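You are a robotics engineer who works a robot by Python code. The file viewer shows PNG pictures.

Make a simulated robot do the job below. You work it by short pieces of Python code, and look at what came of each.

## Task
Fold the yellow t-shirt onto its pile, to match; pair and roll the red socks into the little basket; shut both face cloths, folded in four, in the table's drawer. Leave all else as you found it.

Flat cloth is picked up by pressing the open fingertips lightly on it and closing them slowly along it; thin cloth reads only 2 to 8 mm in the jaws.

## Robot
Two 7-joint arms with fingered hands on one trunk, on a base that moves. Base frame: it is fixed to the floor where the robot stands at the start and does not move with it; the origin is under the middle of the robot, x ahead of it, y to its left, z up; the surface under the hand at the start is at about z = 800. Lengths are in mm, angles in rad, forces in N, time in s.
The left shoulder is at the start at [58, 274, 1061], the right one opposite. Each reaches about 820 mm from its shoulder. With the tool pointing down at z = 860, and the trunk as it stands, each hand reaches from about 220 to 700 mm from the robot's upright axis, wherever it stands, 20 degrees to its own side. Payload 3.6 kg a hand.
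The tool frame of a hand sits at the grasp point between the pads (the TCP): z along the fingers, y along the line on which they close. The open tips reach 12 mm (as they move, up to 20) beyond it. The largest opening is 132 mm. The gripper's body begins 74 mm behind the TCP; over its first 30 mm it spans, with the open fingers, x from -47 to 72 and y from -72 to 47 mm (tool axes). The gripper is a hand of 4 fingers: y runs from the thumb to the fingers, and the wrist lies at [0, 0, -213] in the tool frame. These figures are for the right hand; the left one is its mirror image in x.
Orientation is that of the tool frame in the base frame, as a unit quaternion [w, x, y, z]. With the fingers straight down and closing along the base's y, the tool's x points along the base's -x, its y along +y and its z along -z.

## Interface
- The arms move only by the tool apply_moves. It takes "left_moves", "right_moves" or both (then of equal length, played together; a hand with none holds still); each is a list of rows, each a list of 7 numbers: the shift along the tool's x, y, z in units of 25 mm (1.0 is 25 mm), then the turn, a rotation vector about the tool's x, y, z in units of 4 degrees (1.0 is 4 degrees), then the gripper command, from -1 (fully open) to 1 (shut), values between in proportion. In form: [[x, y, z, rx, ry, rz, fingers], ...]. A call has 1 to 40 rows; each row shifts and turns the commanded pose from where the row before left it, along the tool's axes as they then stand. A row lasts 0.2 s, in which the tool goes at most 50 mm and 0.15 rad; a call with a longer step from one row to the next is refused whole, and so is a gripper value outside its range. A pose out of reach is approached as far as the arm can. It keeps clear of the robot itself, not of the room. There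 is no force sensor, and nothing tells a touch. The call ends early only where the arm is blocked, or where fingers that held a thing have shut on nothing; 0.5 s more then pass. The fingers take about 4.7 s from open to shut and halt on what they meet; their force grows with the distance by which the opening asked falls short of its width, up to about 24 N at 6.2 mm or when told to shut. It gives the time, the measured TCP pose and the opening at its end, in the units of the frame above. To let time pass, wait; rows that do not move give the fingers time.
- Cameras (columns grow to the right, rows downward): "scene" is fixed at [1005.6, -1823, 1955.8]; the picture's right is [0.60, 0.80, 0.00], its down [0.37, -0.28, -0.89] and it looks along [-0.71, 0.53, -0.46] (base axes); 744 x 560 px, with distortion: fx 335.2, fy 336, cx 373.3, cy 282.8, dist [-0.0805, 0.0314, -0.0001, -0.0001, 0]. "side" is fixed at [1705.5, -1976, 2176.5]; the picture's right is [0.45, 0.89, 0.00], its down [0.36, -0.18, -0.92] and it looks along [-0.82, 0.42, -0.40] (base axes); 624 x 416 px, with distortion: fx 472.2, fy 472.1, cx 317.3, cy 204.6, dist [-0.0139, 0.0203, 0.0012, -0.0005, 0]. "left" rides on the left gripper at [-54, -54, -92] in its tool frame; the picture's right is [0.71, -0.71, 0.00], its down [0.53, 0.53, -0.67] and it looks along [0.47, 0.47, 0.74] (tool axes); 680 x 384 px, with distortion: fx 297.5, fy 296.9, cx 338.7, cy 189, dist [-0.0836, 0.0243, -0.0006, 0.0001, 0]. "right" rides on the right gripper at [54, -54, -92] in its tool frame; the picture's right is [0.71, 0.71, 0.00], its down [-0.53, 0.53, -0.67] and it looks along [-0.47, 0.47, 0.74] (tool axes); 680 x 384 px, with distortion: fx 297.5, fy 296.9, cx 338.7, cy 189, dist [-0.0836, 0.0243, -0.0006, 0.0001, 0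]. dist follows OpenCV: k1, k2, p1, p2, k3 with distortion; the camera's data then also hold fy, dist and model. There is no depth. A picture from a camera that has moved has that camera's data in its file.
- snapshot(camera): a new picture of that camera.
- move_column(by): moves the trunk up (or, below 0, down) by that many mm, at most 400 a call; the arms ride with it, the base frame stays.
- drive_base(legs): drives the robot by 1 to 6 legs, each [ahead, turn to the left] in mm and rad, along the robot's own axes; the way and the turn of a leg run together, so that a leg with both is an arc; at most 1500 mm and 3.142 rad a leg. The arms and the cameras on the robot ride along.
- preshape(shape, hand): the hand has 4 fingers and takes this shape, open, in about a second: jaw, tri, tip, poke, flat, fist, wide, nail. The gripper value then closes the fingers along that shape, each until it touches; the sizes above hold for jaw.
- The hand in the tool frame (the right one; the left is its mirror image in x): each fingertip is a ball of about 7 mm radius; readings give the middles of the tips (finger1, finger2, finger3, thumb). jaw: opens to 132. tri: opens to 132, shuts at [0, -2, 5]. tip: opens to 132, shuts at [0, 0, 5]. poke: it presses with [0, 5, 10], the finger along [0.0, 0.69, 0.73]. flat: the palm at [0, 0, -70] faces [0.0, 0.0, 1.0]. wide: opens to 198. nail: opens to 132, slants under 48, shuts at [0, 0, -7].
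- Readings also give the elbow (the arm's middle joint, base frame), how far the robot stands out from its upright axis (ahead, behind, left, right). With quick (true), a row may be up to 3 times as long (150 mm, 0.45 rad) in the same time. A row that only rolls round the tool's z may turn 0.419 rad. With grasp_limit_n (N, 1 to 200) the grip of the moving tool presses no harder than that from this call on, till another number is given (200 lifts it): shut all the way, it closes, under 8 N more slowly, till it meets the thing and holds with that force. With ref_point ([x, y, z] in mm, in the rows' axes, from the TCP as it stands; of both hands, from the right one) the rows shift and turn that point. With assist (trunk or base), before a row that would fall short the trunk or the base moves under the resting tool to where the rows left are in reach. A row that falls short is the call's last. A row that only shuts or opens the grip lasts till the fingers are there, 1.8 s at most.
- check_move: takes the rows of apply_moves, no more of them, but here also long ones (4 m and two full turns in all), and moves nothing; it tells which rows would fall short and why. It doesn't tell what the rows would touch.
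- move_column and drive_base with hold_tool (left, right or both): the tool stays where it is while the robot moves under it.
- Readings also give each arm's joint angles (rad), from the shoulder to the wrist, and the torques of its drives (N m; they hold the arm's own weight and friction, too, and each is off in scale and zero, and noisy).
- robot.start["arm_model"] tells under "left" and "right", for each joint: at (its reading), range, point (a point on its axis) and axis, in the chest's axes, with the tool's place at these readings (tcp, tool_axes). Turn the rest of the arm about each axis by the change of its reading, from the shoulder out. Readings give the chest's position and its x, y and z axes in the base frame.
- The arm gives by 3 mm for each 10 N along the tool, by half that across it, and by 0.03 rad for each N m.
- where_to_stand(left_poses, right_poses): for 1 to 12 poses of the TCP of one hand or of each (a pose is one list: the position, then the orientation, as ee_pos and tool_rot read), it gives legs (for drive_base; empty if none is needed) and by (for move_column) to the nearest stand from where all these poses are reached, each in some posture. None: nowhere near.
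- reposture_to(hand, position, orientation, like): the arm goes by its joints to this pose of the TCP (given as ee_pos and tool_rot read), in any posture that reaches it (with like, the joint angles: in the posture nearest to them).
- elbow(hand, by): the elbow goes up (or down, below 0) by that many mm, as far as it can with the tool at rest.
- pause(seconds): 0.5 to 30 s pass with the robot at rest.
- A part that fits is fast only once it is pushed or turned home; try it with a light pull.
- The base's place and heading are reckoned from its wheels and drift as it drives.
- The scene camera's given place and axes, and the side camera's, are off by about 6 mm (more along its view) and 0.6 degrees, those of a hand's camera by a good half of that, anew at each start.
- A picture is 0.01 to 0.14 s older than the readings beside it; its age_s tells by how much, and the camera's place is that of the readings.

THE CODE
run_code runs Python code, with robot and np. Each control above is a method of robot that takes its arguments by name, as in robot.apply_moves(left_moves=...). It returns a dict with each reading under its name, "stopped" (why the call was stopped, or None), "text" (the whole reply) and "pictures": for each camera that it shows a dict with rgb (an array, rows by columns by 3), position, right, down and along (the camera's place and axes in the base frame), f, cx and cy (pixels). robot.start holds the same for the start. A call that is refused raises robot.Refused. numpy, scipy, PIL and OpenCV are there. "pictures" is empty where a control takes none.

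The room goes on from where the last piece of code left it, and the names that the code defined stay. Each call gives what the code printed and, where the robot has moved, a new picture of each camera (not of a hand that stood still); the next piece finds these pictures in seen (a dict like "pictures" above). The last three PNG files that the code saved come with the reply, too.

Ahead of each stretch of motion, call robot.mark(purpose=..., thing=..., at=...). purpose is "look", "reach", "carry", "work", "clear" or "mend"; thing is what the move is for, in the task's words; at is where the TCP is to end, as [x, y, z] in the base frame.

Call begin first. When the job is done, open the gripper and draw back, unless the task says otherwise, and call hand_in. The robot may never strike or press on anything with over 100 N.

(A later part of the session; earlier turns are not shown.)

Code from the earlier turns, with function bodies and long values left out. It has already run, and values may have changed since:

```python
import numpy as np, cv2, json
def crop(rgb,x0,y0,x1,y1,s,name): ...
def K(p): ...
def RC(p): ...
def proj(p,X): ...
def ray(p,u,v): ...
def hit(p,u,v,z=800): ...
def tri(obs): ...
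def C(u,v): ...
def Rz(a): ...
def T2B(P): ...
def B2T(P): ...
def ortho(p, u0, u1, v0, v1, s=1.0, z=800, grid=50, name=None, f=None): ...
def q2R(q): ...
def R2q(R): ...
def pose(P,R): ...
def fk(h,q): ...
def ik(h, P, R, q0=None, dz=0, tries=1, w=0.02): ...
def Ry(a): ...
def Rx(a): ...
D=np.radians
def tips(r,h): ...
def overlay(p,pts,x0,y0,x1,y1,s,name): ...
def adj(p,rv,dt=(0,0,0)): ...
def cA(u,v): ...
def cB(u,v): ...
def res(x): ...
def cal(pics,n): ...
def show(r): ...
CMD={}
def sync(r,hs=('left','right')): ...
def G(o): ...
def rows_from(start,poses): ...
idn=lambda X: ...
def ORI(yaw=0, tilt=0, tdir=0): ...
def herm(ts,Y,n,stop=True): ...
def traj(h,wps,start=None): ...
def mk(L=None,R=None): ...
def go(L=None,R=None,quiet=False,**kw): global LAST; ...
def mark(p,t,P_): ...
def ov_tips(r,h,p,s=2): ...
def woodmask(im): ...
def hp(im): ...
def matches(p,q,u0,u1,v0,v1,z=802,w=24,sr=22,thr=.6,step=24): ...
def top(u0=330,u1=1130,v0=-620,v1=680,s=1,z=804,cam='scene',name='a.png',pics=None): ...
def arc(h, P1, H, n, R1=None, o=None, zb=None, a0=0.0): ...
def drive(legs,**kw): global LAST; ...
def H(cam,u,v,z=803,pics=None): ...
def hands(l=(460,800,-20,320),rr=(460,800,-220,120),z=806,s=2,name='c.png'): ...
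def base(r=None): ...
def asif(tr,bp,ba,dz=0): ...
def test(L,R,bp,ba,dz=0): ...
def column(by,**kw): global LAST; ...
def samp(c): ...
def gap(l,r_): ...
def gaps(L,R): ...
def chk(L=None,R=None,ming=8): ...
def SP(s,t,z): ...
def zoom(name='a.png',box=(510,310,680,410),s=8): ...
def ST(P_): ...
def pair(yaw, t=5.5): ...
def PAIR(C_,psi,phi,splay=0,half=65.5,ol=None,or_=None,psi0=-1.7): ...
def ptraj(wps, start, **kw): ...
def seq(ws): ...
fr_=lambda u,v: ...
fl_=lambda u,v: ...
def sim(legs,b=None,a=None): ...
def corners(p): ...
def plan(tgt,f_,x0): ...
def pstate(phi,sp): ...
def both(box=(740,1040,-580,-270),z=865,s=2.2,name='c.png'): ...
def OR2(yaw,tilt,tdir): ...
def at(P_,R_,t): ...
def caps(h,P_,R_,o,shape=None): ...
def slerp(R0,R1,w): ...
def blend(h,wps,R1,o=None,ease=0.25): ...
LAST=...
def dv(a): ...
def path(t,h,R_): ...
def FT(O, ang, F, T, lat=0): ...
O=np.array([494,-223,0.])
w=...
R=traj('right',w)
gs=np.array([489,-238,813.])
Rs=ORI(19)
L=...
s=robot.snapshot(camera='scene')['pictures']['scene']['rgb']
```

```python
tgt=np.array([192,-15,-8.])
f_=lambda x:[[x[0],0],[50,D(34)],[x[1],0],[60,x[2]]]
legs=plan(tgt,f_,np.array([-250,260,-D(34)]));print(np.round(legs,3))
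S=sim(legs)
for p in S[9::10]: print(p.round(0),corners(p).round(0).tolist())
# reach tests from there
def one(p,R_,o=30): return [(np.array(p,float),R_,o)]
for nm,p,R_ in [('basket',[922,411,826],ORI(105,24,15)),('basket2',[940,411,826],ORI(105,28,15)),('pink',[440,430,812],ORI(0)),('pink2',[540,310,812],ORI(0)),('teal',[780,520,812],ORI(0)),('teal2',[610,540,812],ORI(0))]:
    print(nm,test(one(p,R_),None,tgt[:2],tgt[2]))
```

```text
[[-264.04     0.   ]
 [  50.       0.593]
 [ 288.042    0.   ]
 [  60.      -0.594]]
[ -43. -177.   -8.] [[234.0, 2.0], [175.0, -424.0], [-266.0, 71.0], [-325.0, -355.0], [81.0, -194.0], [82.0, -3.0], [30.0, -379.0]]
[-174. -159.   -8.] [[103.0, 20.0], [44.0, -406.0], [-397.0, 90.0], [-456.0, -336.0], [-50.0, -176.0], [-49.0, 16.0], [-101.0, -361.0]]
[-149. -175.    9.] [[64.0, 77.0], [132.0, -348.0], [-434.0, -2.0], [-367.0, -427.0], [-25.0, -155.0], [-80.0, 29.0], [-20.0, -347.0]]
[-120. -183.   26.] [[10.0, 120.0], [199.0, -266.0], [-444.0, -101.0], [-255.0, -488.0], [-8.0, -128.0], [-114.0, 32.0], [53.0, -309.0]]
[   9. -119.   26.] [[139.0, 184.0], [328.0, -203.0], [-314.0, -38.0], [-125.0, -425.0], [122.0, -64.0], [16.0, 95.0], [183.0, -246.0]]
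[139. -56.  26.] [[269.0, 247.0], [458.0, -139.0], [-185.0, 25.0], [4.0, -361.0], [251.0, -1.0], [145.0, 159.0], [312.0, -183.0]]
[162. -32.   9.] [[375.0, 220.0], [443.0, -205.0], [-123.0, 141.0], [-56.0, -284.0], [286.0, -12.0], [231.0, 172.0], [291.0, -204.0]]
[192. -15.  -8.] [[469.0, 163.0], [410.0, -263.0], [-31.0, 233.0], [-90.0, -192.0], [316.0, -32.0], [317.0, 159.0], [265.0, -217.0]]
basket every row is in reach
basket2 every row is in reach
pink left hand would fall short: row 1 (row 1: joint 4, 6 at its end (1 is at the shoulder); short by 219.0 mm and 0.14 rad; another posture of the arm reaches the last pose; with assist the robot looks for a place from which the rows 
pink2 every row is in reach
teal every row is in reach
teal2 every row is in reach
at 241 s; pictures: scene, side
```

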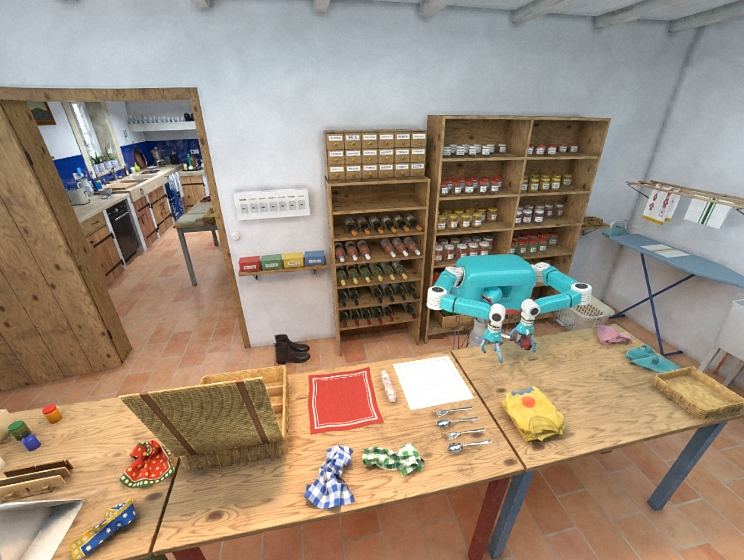

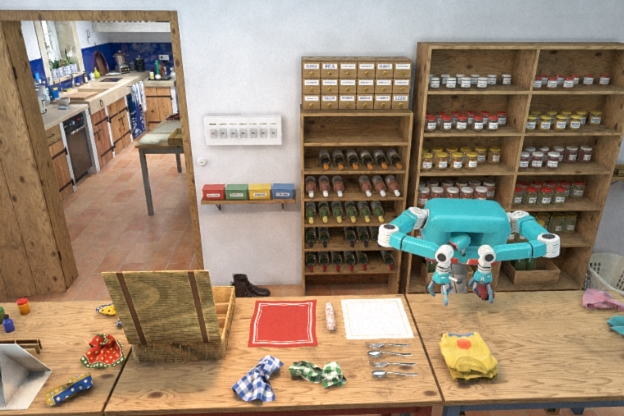

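```python
tgt=np.array([175,-15,-8.])
legs=plan(tgt,f_,np.array([-250,260,-D(34)]))
print(test(one([925,411,826],ORI(105,26,15)),None,tgt[:2],tgt[2]))
mark('carry','red socks',[925,411,826])
r=drive(legs)
print(base())
top(330,1120,-560,640,1.0,803,name='b.png')
```

```text
every row is in reach
t 265.8 stopped None base [162.2, -61.3, -0.551] T [173.1   9.4]
left [582.4 -18.9 883.3] z [-0. -0. -1.] y [-0.33  0.95 -0.  ] open 14.0 tip q [1.658, 0.536, -1.405, 1.731, -1.491, 1.436, 0.414] elb [ 577.  269. 1134.]
right [ 628.7 -234.8  915.1] z [-0.  0. -1.] y [ 0. -1. -0.] open 37.8 tip q [1.525, 0.911, -1.274, 1.705, -1.482, 1.55, -0.6] elb [ 441. -457. 1133.]
(array([173.14378479,   9.36801943,   0.        ]), np.float64(-0.1356116380253496))
at 266 s; pictures: scene, right, left, side, b.png
```

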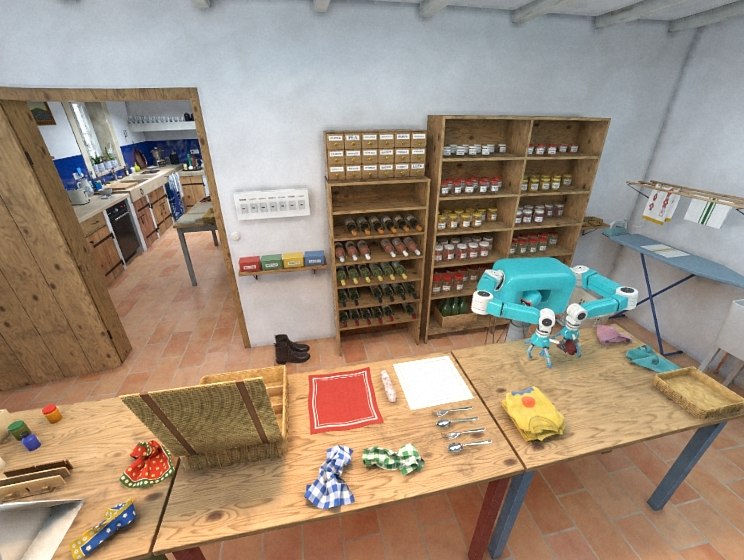

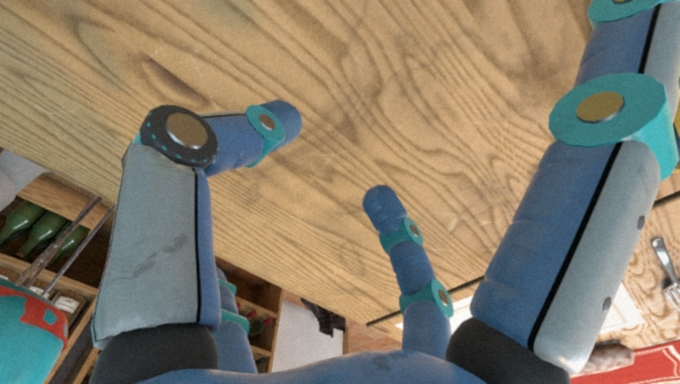

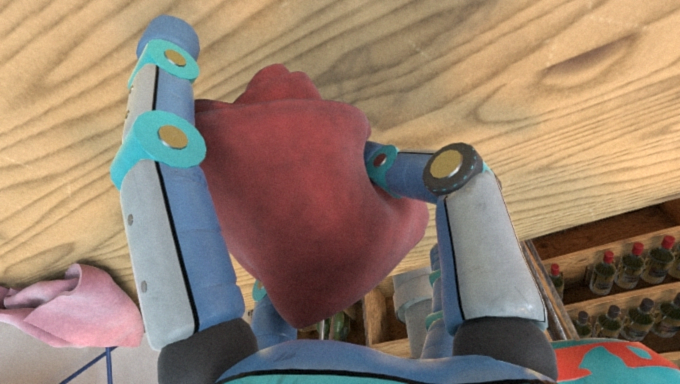

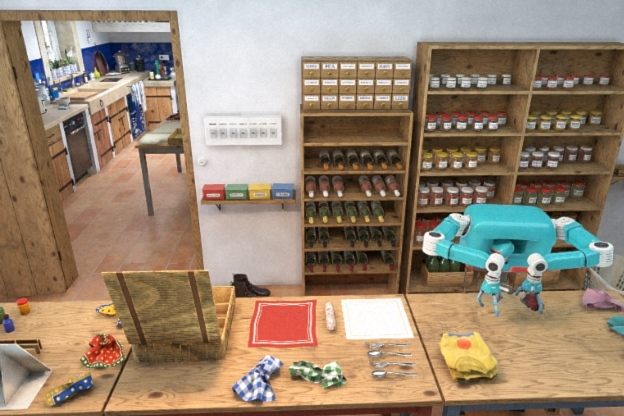

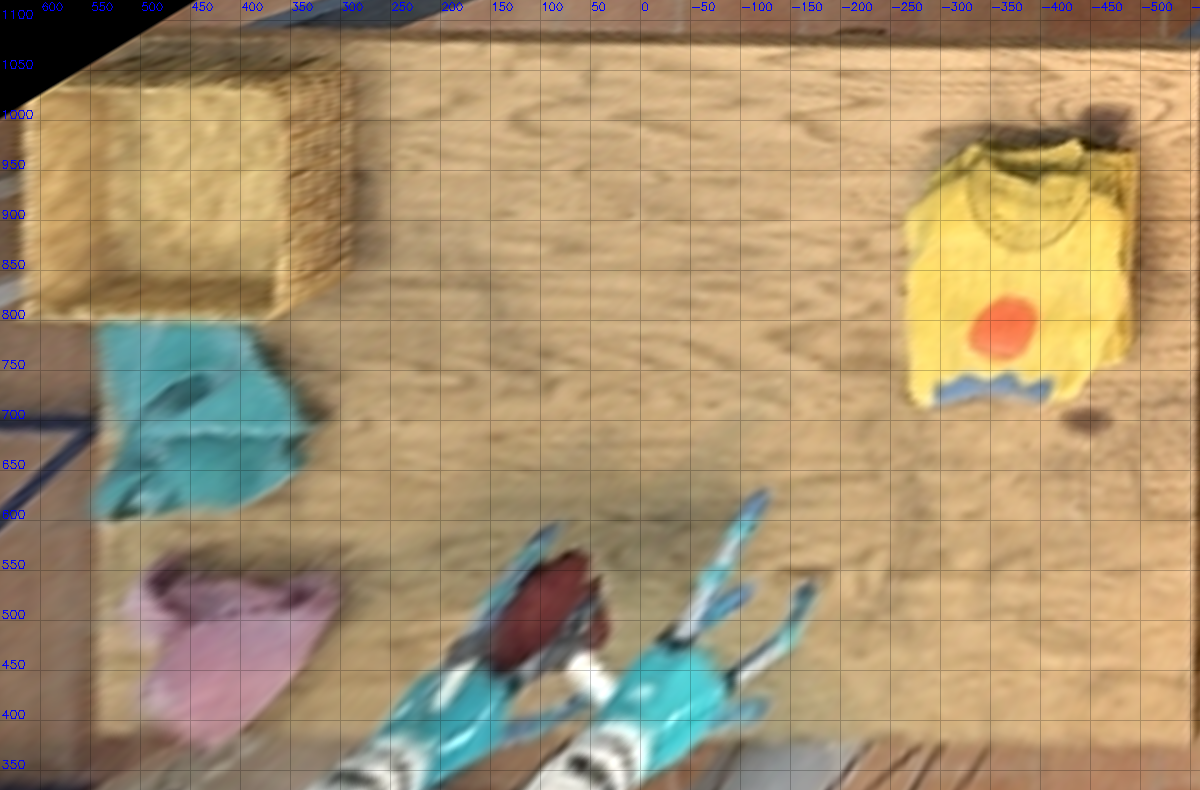

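```python
P_=hands((360,700,-300,0),(360,700,-400,-100),z=802,s=2.0)
a=top(360,700,-300,0,2.0,802,name='a.png')
```

```text
at 267 s; pictures: c.png, a.png
```

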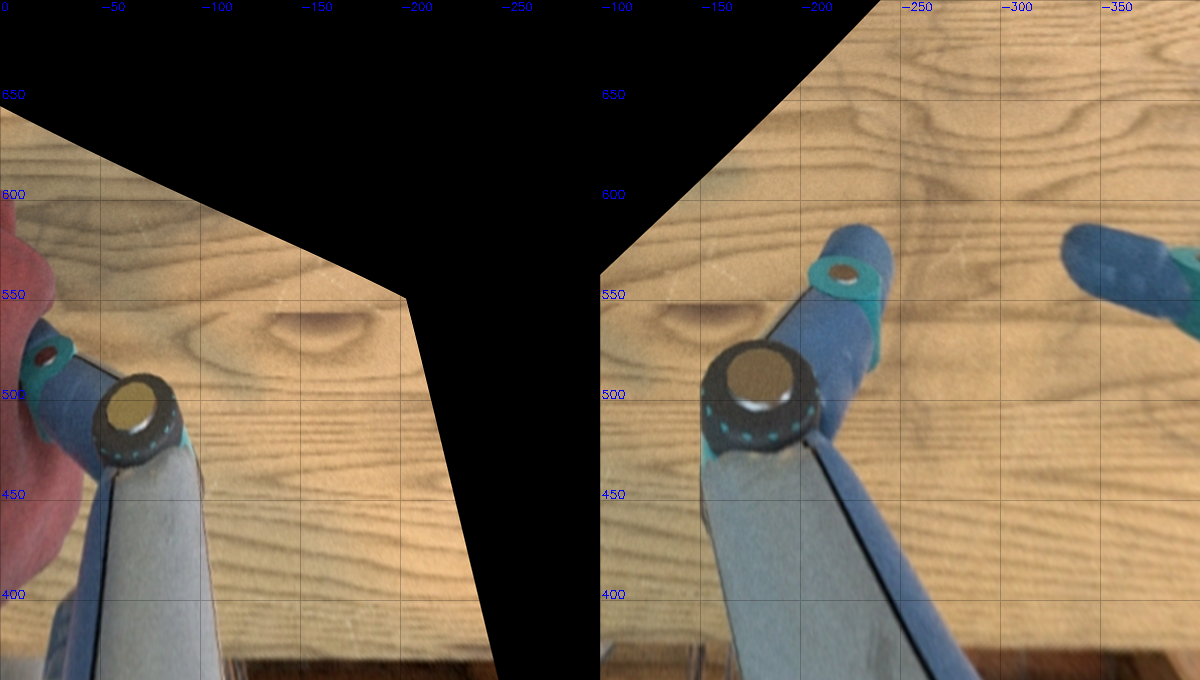

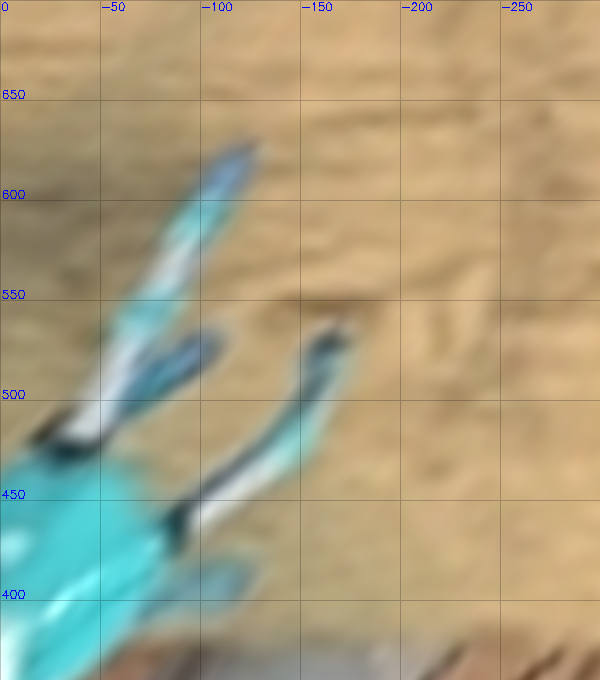

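```python
RB=ORI(102,22,12)
mark('carry','red socks',[928,414,824])
L=blend('left',[(9,[730,220,930]),(18,[920,412,900])],RB)
L=[(p,R_,10) for p,R_,o in L]
CMD['left'][2]=10
if chk(L,None):
    r=go(L,None)
    p=robot.snapshot(camera='left')['pictures']['left'];ortho(p,700,1100,200,620,2,z=853,name='c.png')
    zoom('a.png',(600,310,744,430),8)
```

```text
gaps 99.0
left_moves 18 max step 42.0 max rot 0.093
every row is in reach
left at [919.3 410.9 900.5] err [-0.7 -1.1  0.5] [ 0.002 -0.003 -0.   ] open 13.7 tips [[-75.0, -0.2, 3.6], [0.0, 8.3, 3.5], [76.2, 0.2, 4.1], [-0.2, -9.6, 2.9]] q [ 1.44  0.94 -1.35  0.65 -1.59  1.16  0.38]
at 271 s; pictures: scene, left, side, c.png, a.png
```

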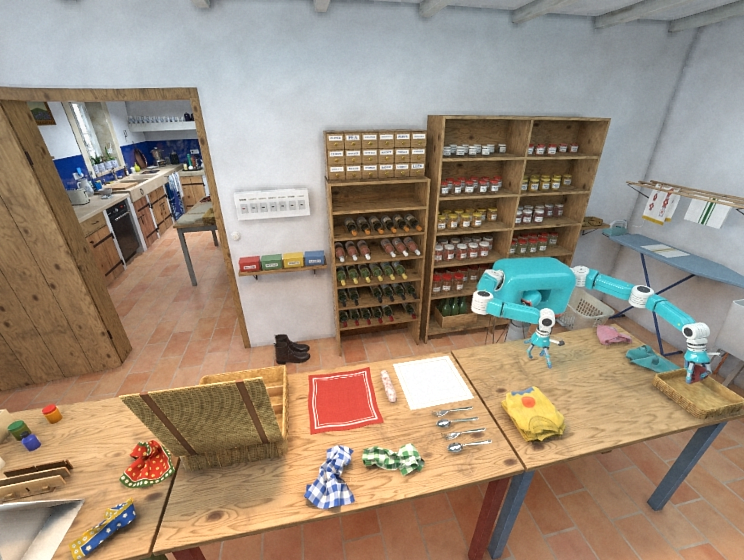

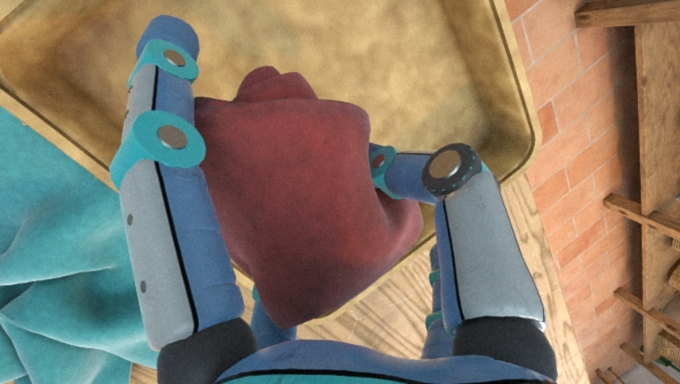

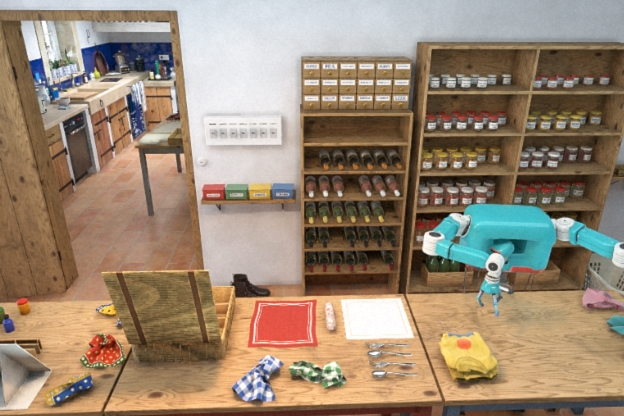

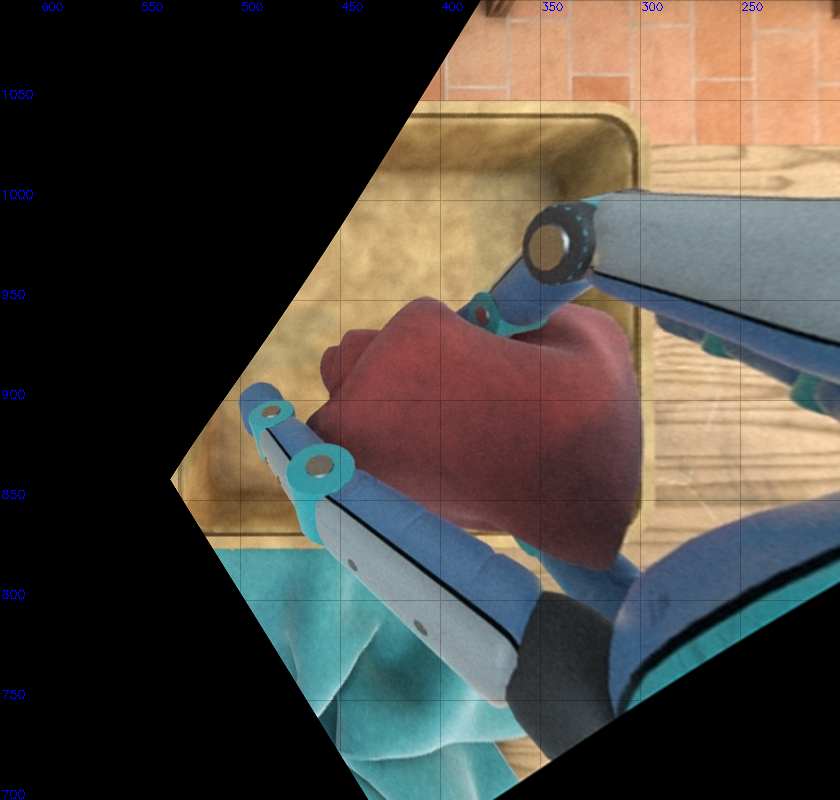

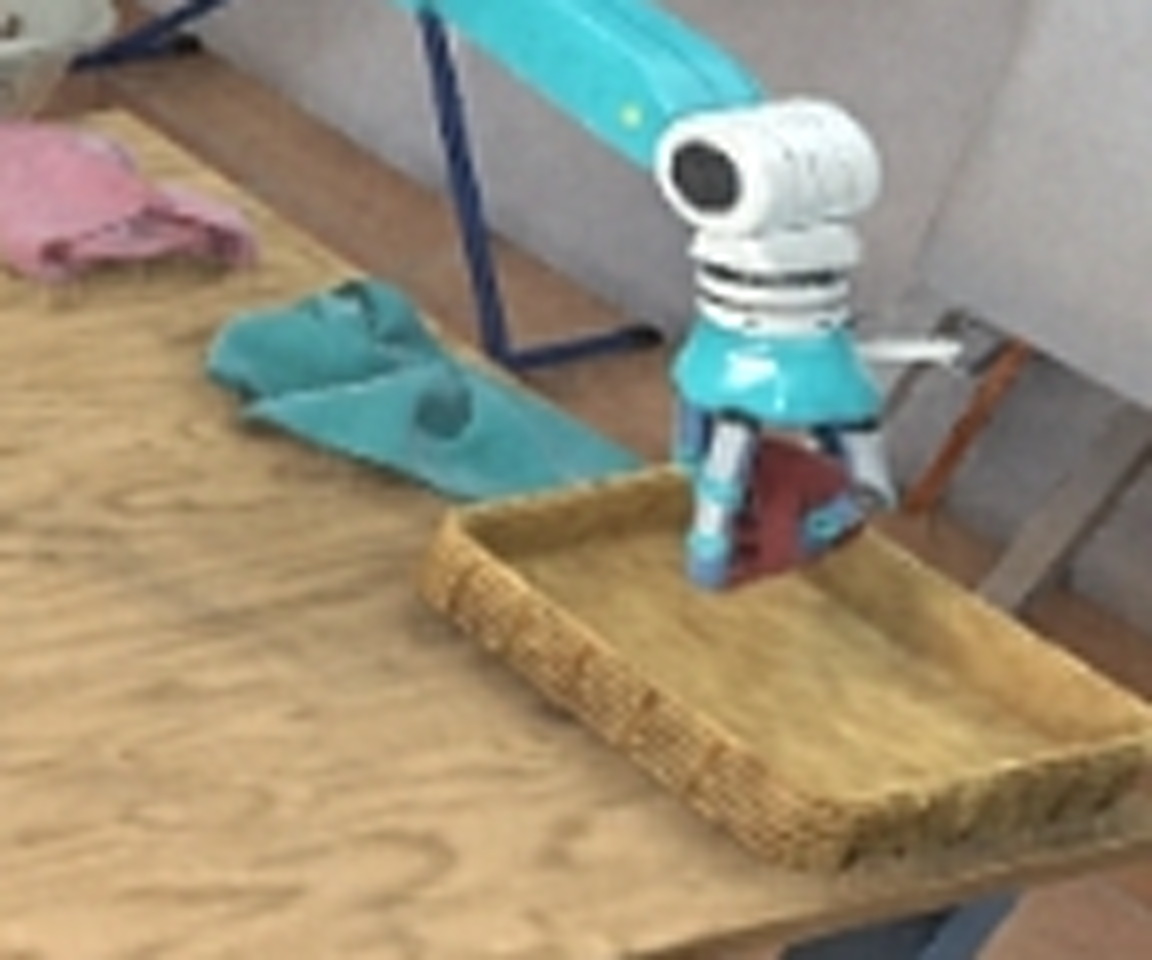

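```python
RB=ORI(100,22,10)
L=traj('left',[(5,[944,418,850],RB,10),(9,[948,419,824],RB,10),(10,None,None,10)])
if chk(L,None):
    r=go(L,None)
    zoom('a.png',(600,310,744,430),8)
```

```text
gaps 532.0
left_moves 10 max step 14.7 max rot 0.01
left hand would fall short: row 4, 5, 6, 8 (row 4: the arm is stretched; short by 15.0 mm and 0.017 rad; the last pose is in reach with the trunk moved by -100.0 mm; with assist the robot looks for a place from which the rows are in reach)
at 271 s; pictures: scene, side
```

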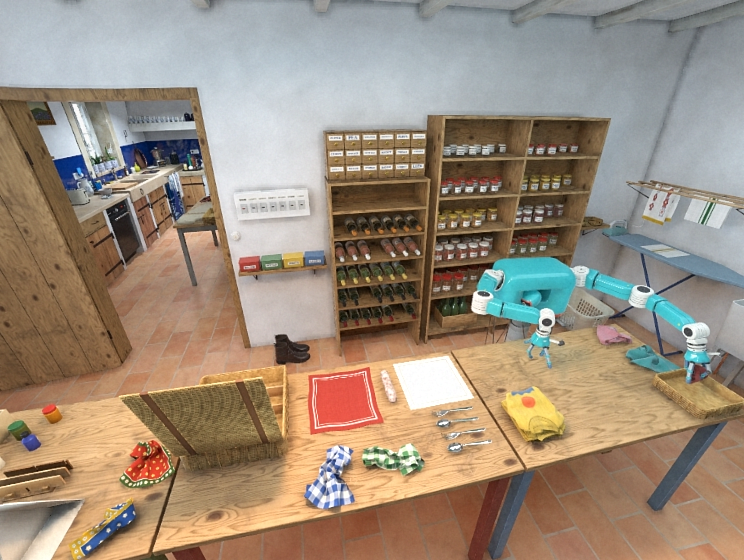

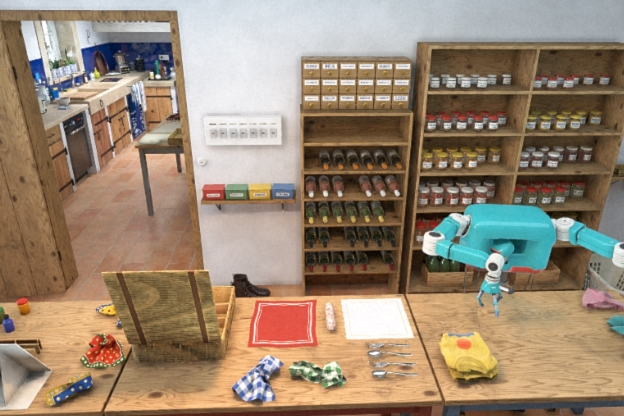

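```python
RB=ORI(100,28,10)
L=traj('left',[(5,[936,417,852],RB,10),(9,[941,418,823],RB,10),(10,None,None,10)])
if chk(L,None):
    r=go(L,None)
    zoom('a.png',(600,310,744,430),8)
```

```text
gaps 528.0
left_moves 10 max step 13.3 max rot 0.033
every row is in reach
left at [941.  417.  823.1] err [ 0.  -1.   0.1] [-0.004  0.003 -0.001] open 13.7 tips [[-75.0, -0.2, 3.6], [-0.1, 6.9, 2.4], [76.2, 0.2, 4.1], [-0.2, -9.6, 2.9]] q [ 1.32  0.81 -1.32  0.46 -1.59  0.92  0.26]
at 274 s; pictures: scene, left, side, a.png
```

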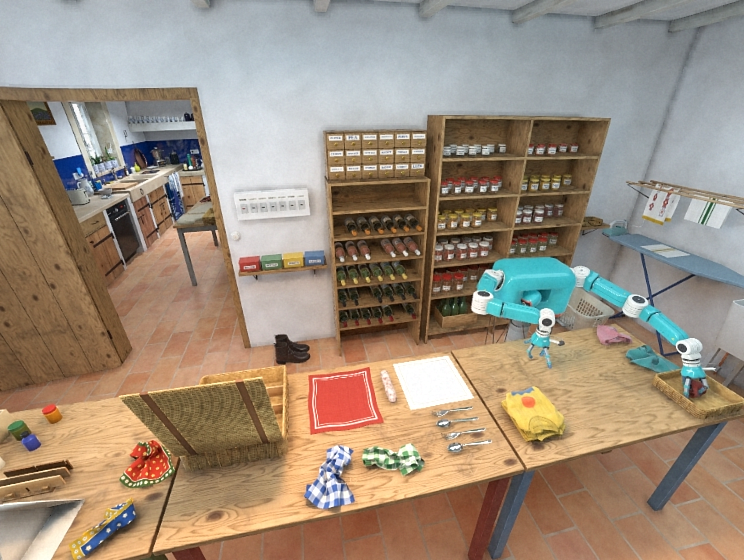

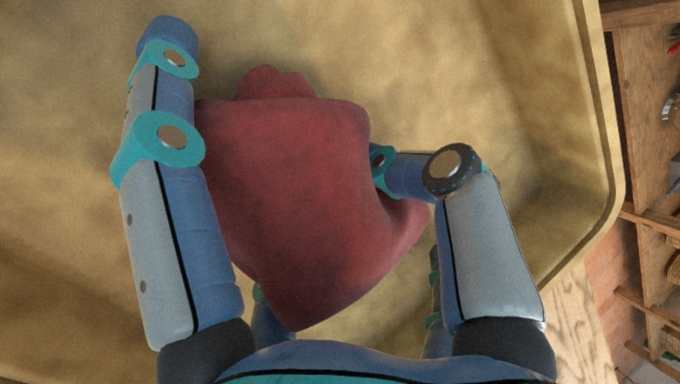

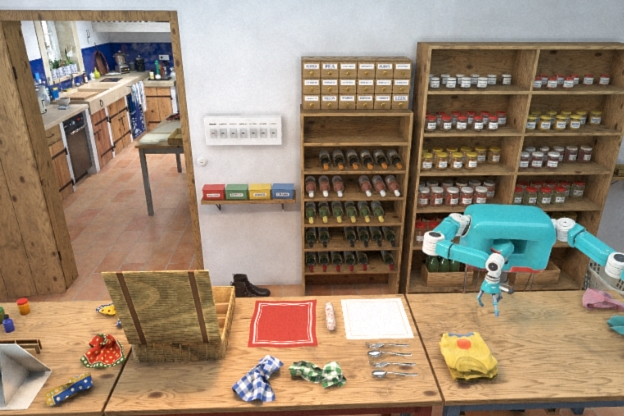

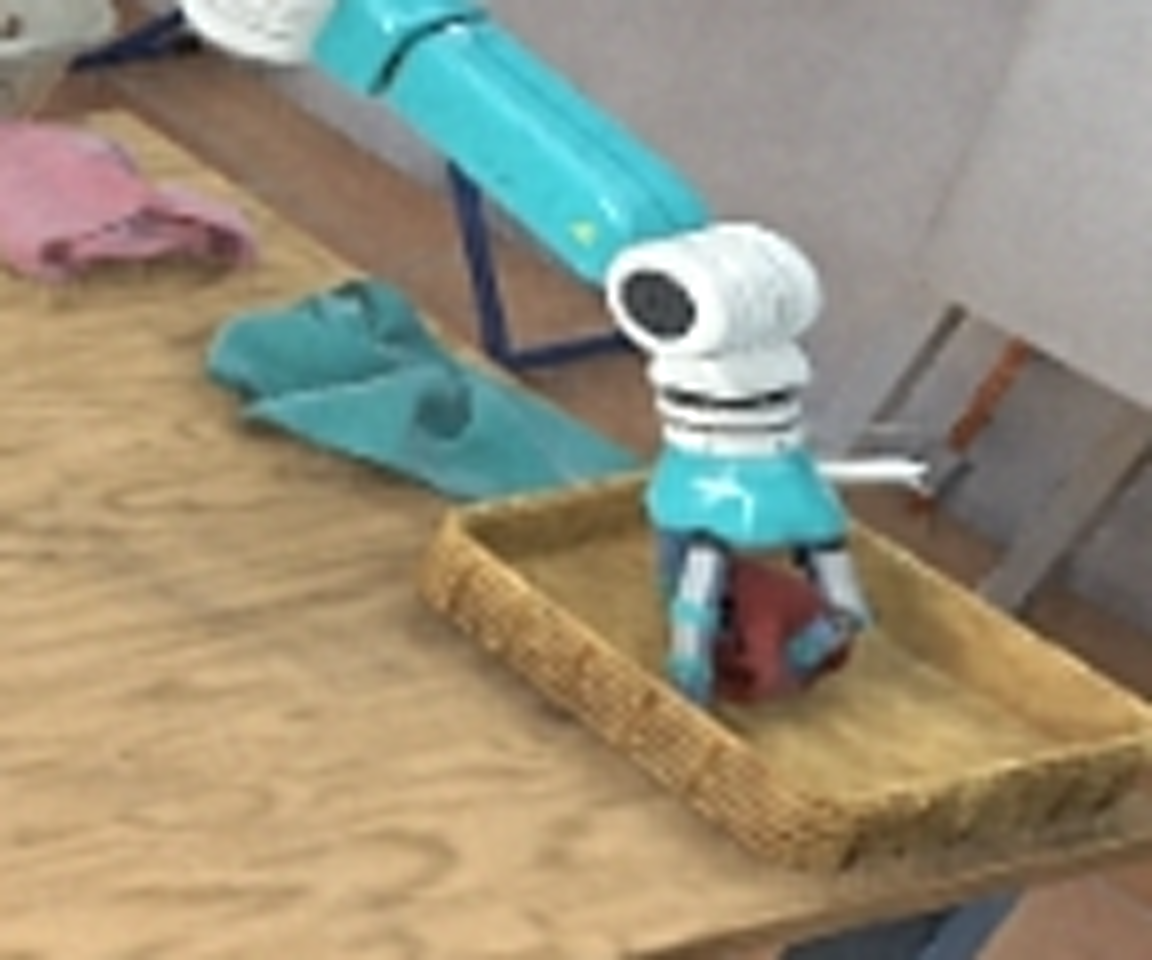

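```python
mark('clear','red socks',[850,420,940])
L=traj('left',[(14,[924,416,839],ORI(100,24,10),88),(15,[924,416,840],None,92),(21,[917,416,915],ORI(100,20,10),96)])
if chk(L,None):
    r=go(L,None,grasp_limit_n=20)
    p=robot.snapshot(camera='left')['pictures']['left'];ortho(p,700,1100,200,620,2,z=820,name='c.png')
    zoom('a.png',(600,310,744,430),8)
```

```text
gaps 530.0
left_moves 21 max step 17.9 max rot 0.017
every row is in reach
left at [917.  415.2 915.5] err [ 0.  -0.8  0.5] [ 0.005 -0.003 -0.   ] open 95.8 tips [[-94.4, -0.5, -8.2], [0.3, 54.1, 5.6], [95.3, 0.3, -7.8], [-0.2, -55.2, 5.7]] q [ 1.47  0.92 -1.33  0.56 -1.56  1.22  0.27]
at 278 s; pictures: scene, left, side, c.png, a.png
```

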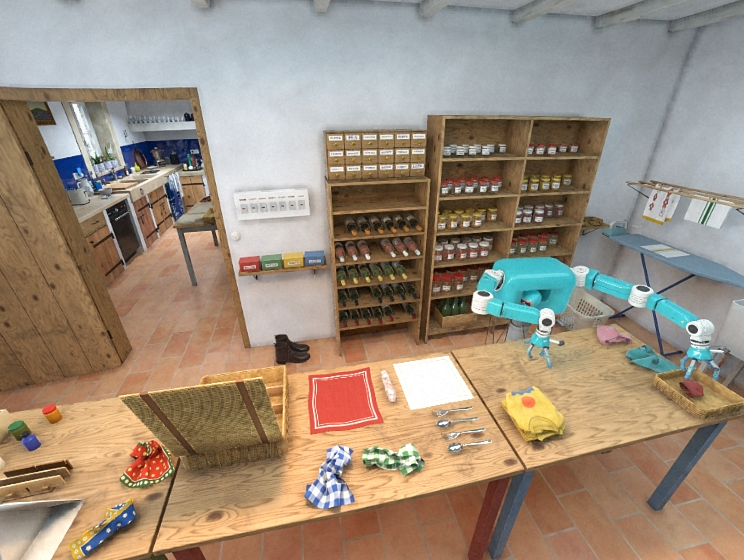

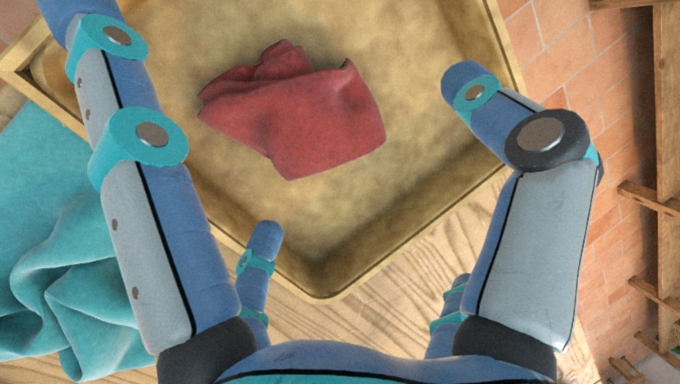

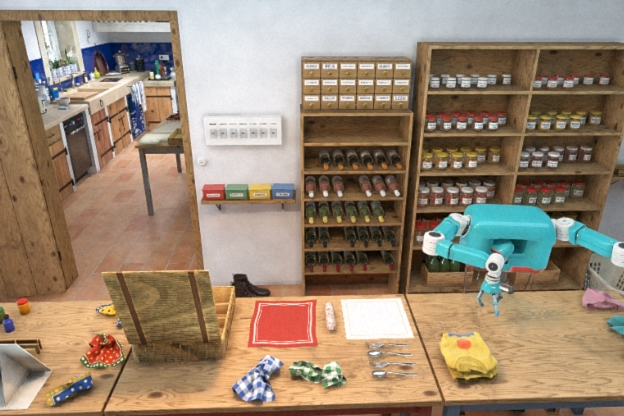

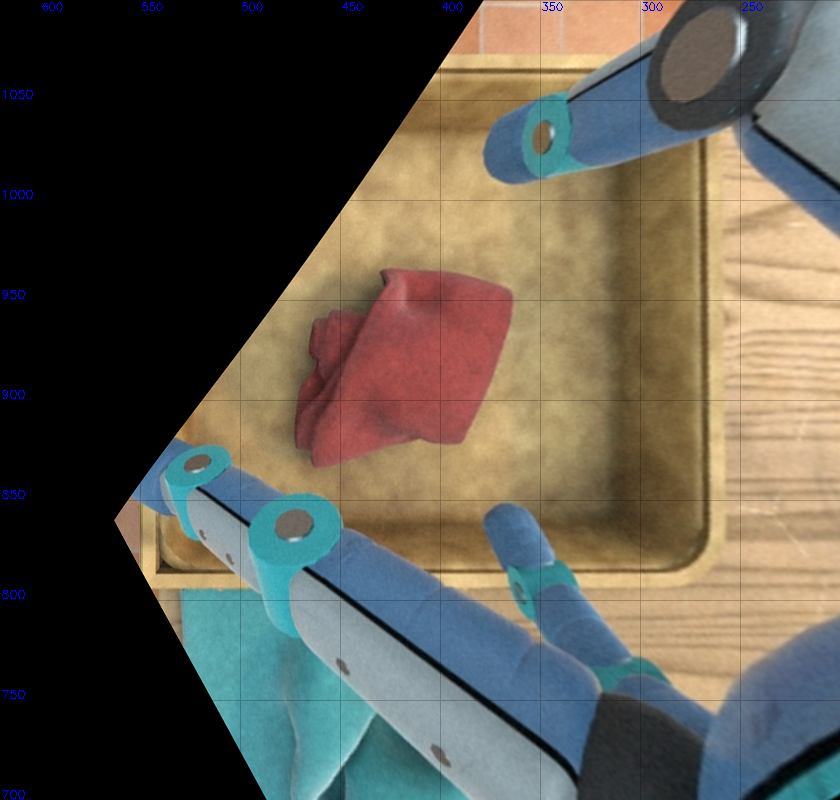

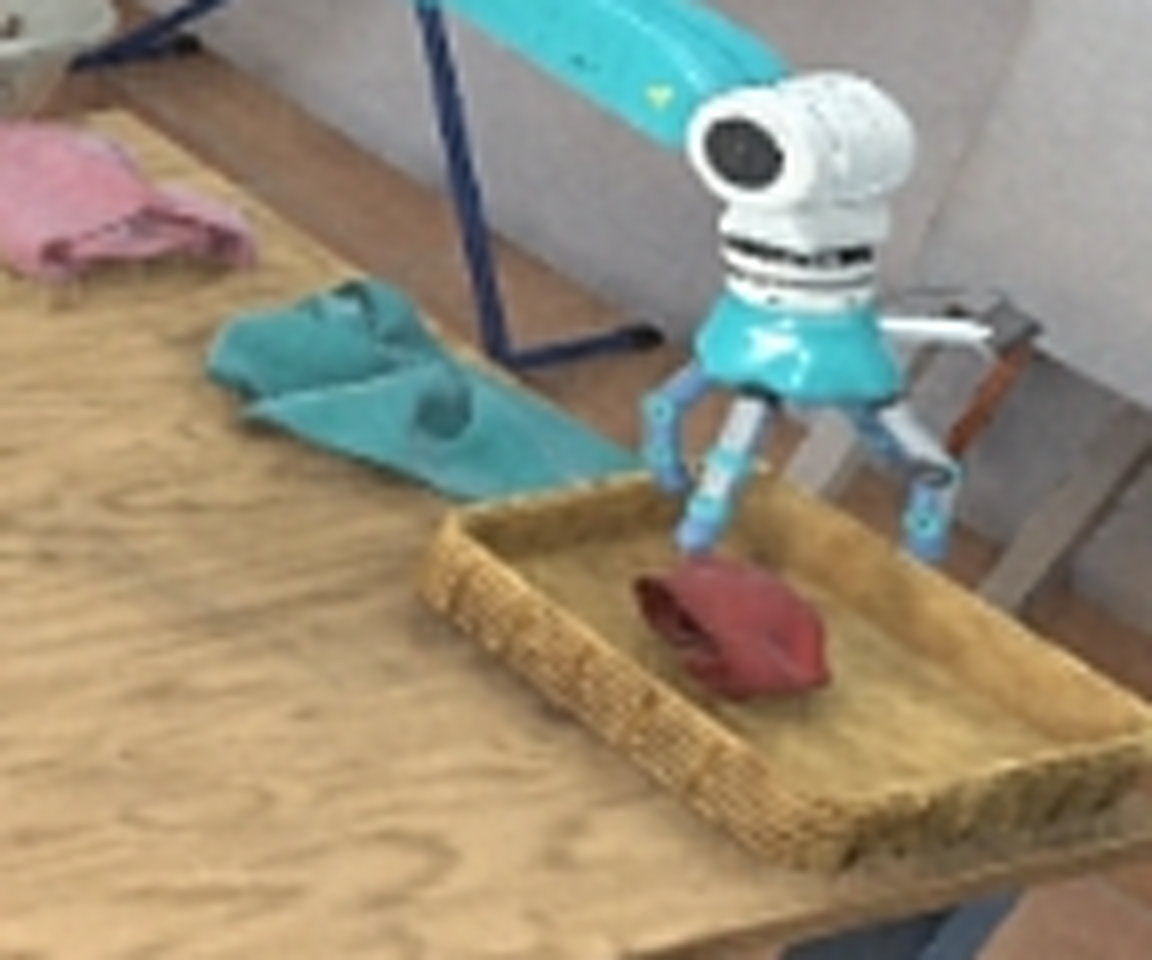

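```python
mark('reach','face cloth (teal)',[760,450,990])
L=traj('left',[(9,[770,455,990],ORI(100,16,10),110)])
if chk(L,None):
    r=go(L,None)
    p=robot.snapshot(camera='left')['pictures']['left'];ortho(p,350,880,220,600,1.9,z=812,name='c.png')
    PT1=p
    crop(p['rgb'],0,0,680,384,2,'a.png')
```

```text
gaps 516.0
left_moves 9 max step 28.1 max rot 0.012
every row is in reach
left at [769.4 454.2 990.6] err [-0.6 -0.8  0.6] [ 0.002 -0.005  0.001] open 109.2 tips [[-94.4, -0.5, -8.2], [0.2, 62.2, 4.7], [95.3, 0.3, -7.8], [0.2, -62.1, 5.1]] q [ 1.5   1.53 -1.33  1.47 -1.49  1.37  0.59]
at 281 s; pictures: scene, left, side, c.png, a.png
```

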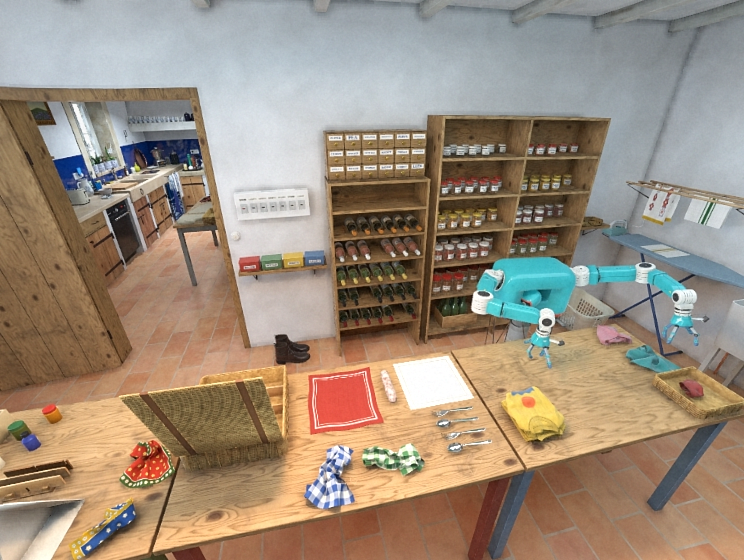

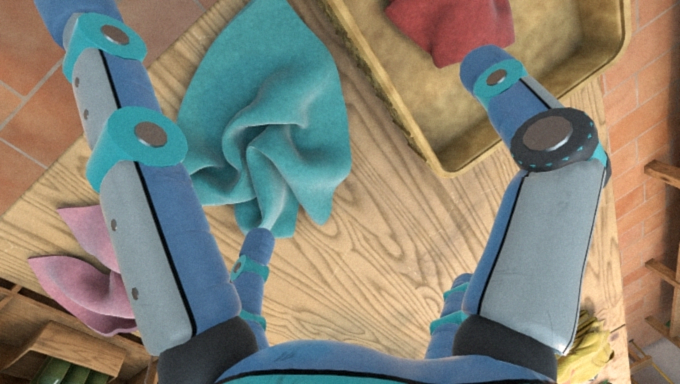

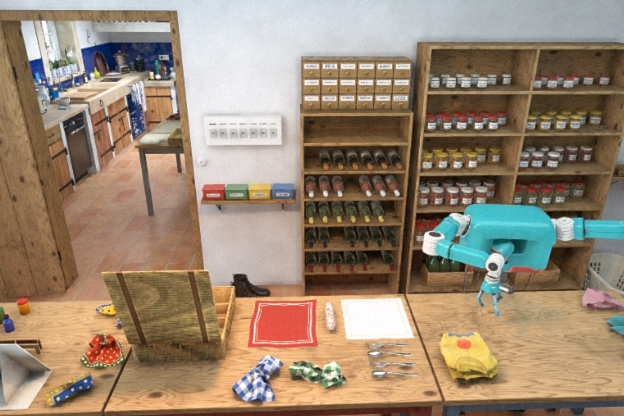

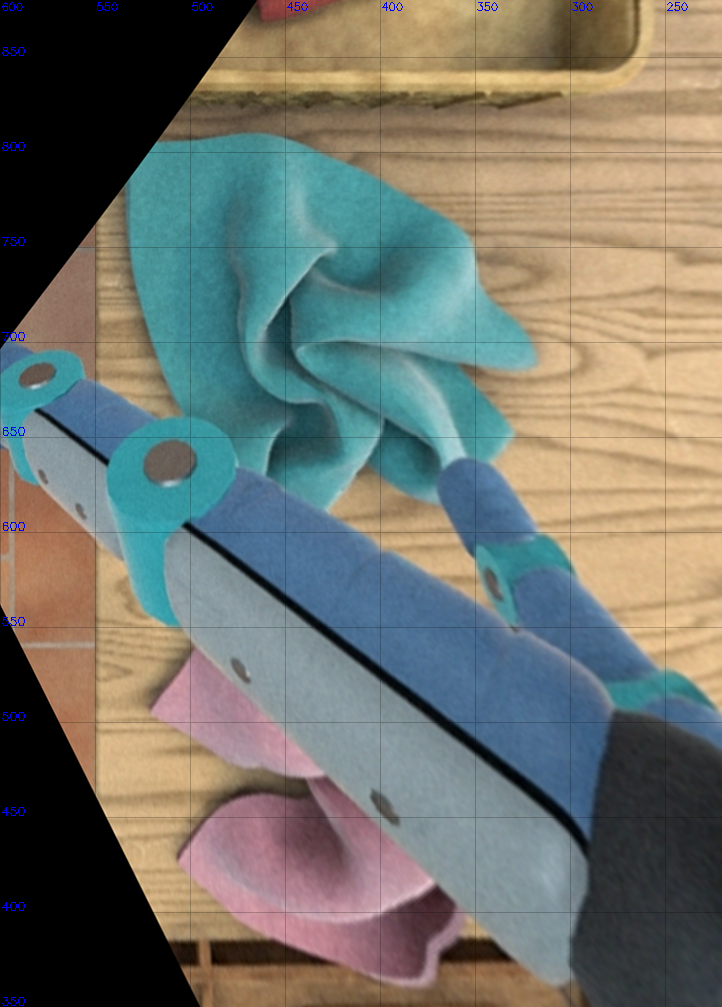

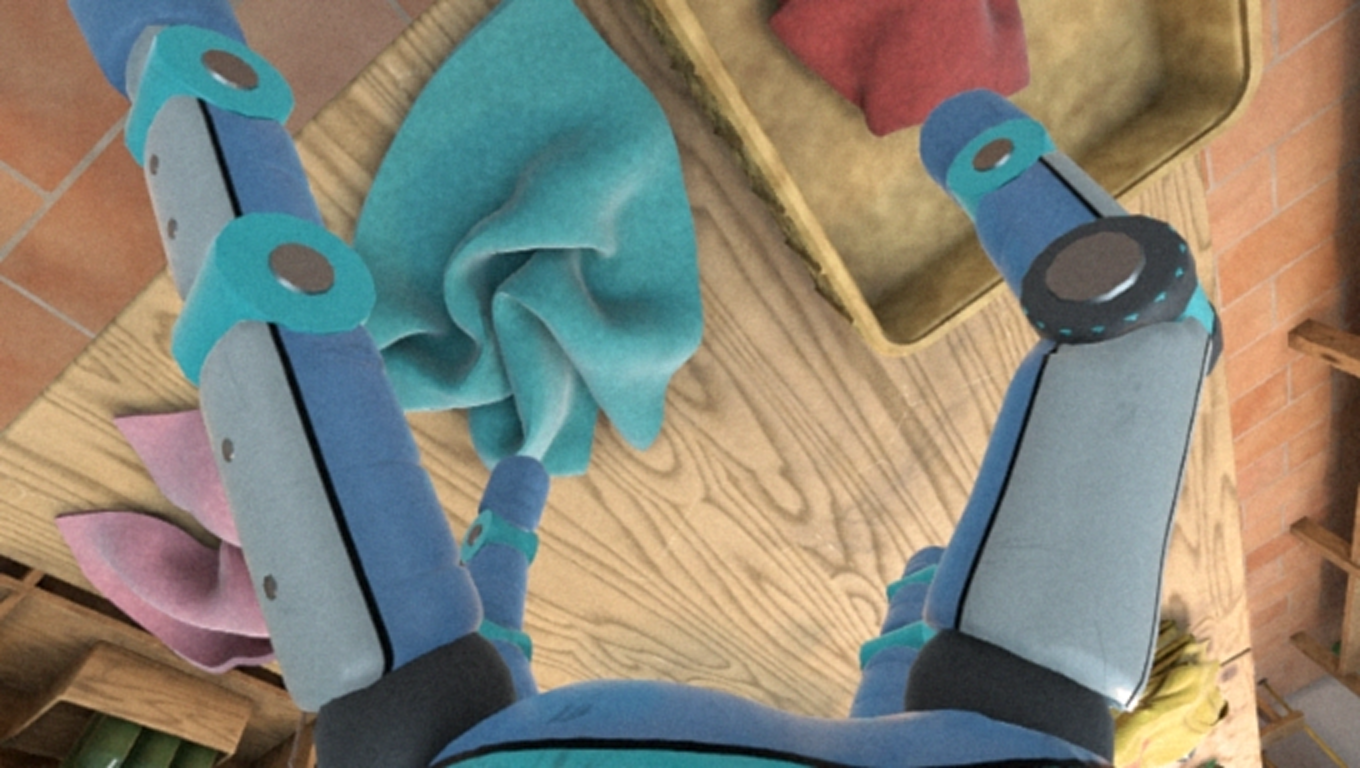

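```python
mark('reach','face cloth (teal)',[690,345,815])
L=traj('left',[(10,[685,345,905],ORI(95,0,10),70)])
if chk(L,None):
    r=go(L,None)
    p=robot.snapshot(camera='left')['pictures']['left'];ortho(p,540,840,260,560,3,z=815,name='c.png')
    PT2=p
    crop(p['rgb'],0,0,680,384,2,'a.png')
    crop(PT1['rgb'],160,0,380,250,5,'b.png')
```

```text
gaps 409.0
left_moves 10 max step 24.1 max rot 0.043
every row is in reach
left at [685.  345.  905.5] err [ 0.  -0.   0.5] [ 0.001 -0.005 -0.   ] open 64.7 tips [[-94.0, 0.4, -7.5], [0.0, 38.6, 4.9], [92.4, -0.4, -6.1], [-0.3, -40.2, 5.0]] q [ 1.41  1.44 -1.36  1.77 -1.42  1.42  0.85]
at 283 s; pictures: scene, left, side, c.png, a.png, b.png
```

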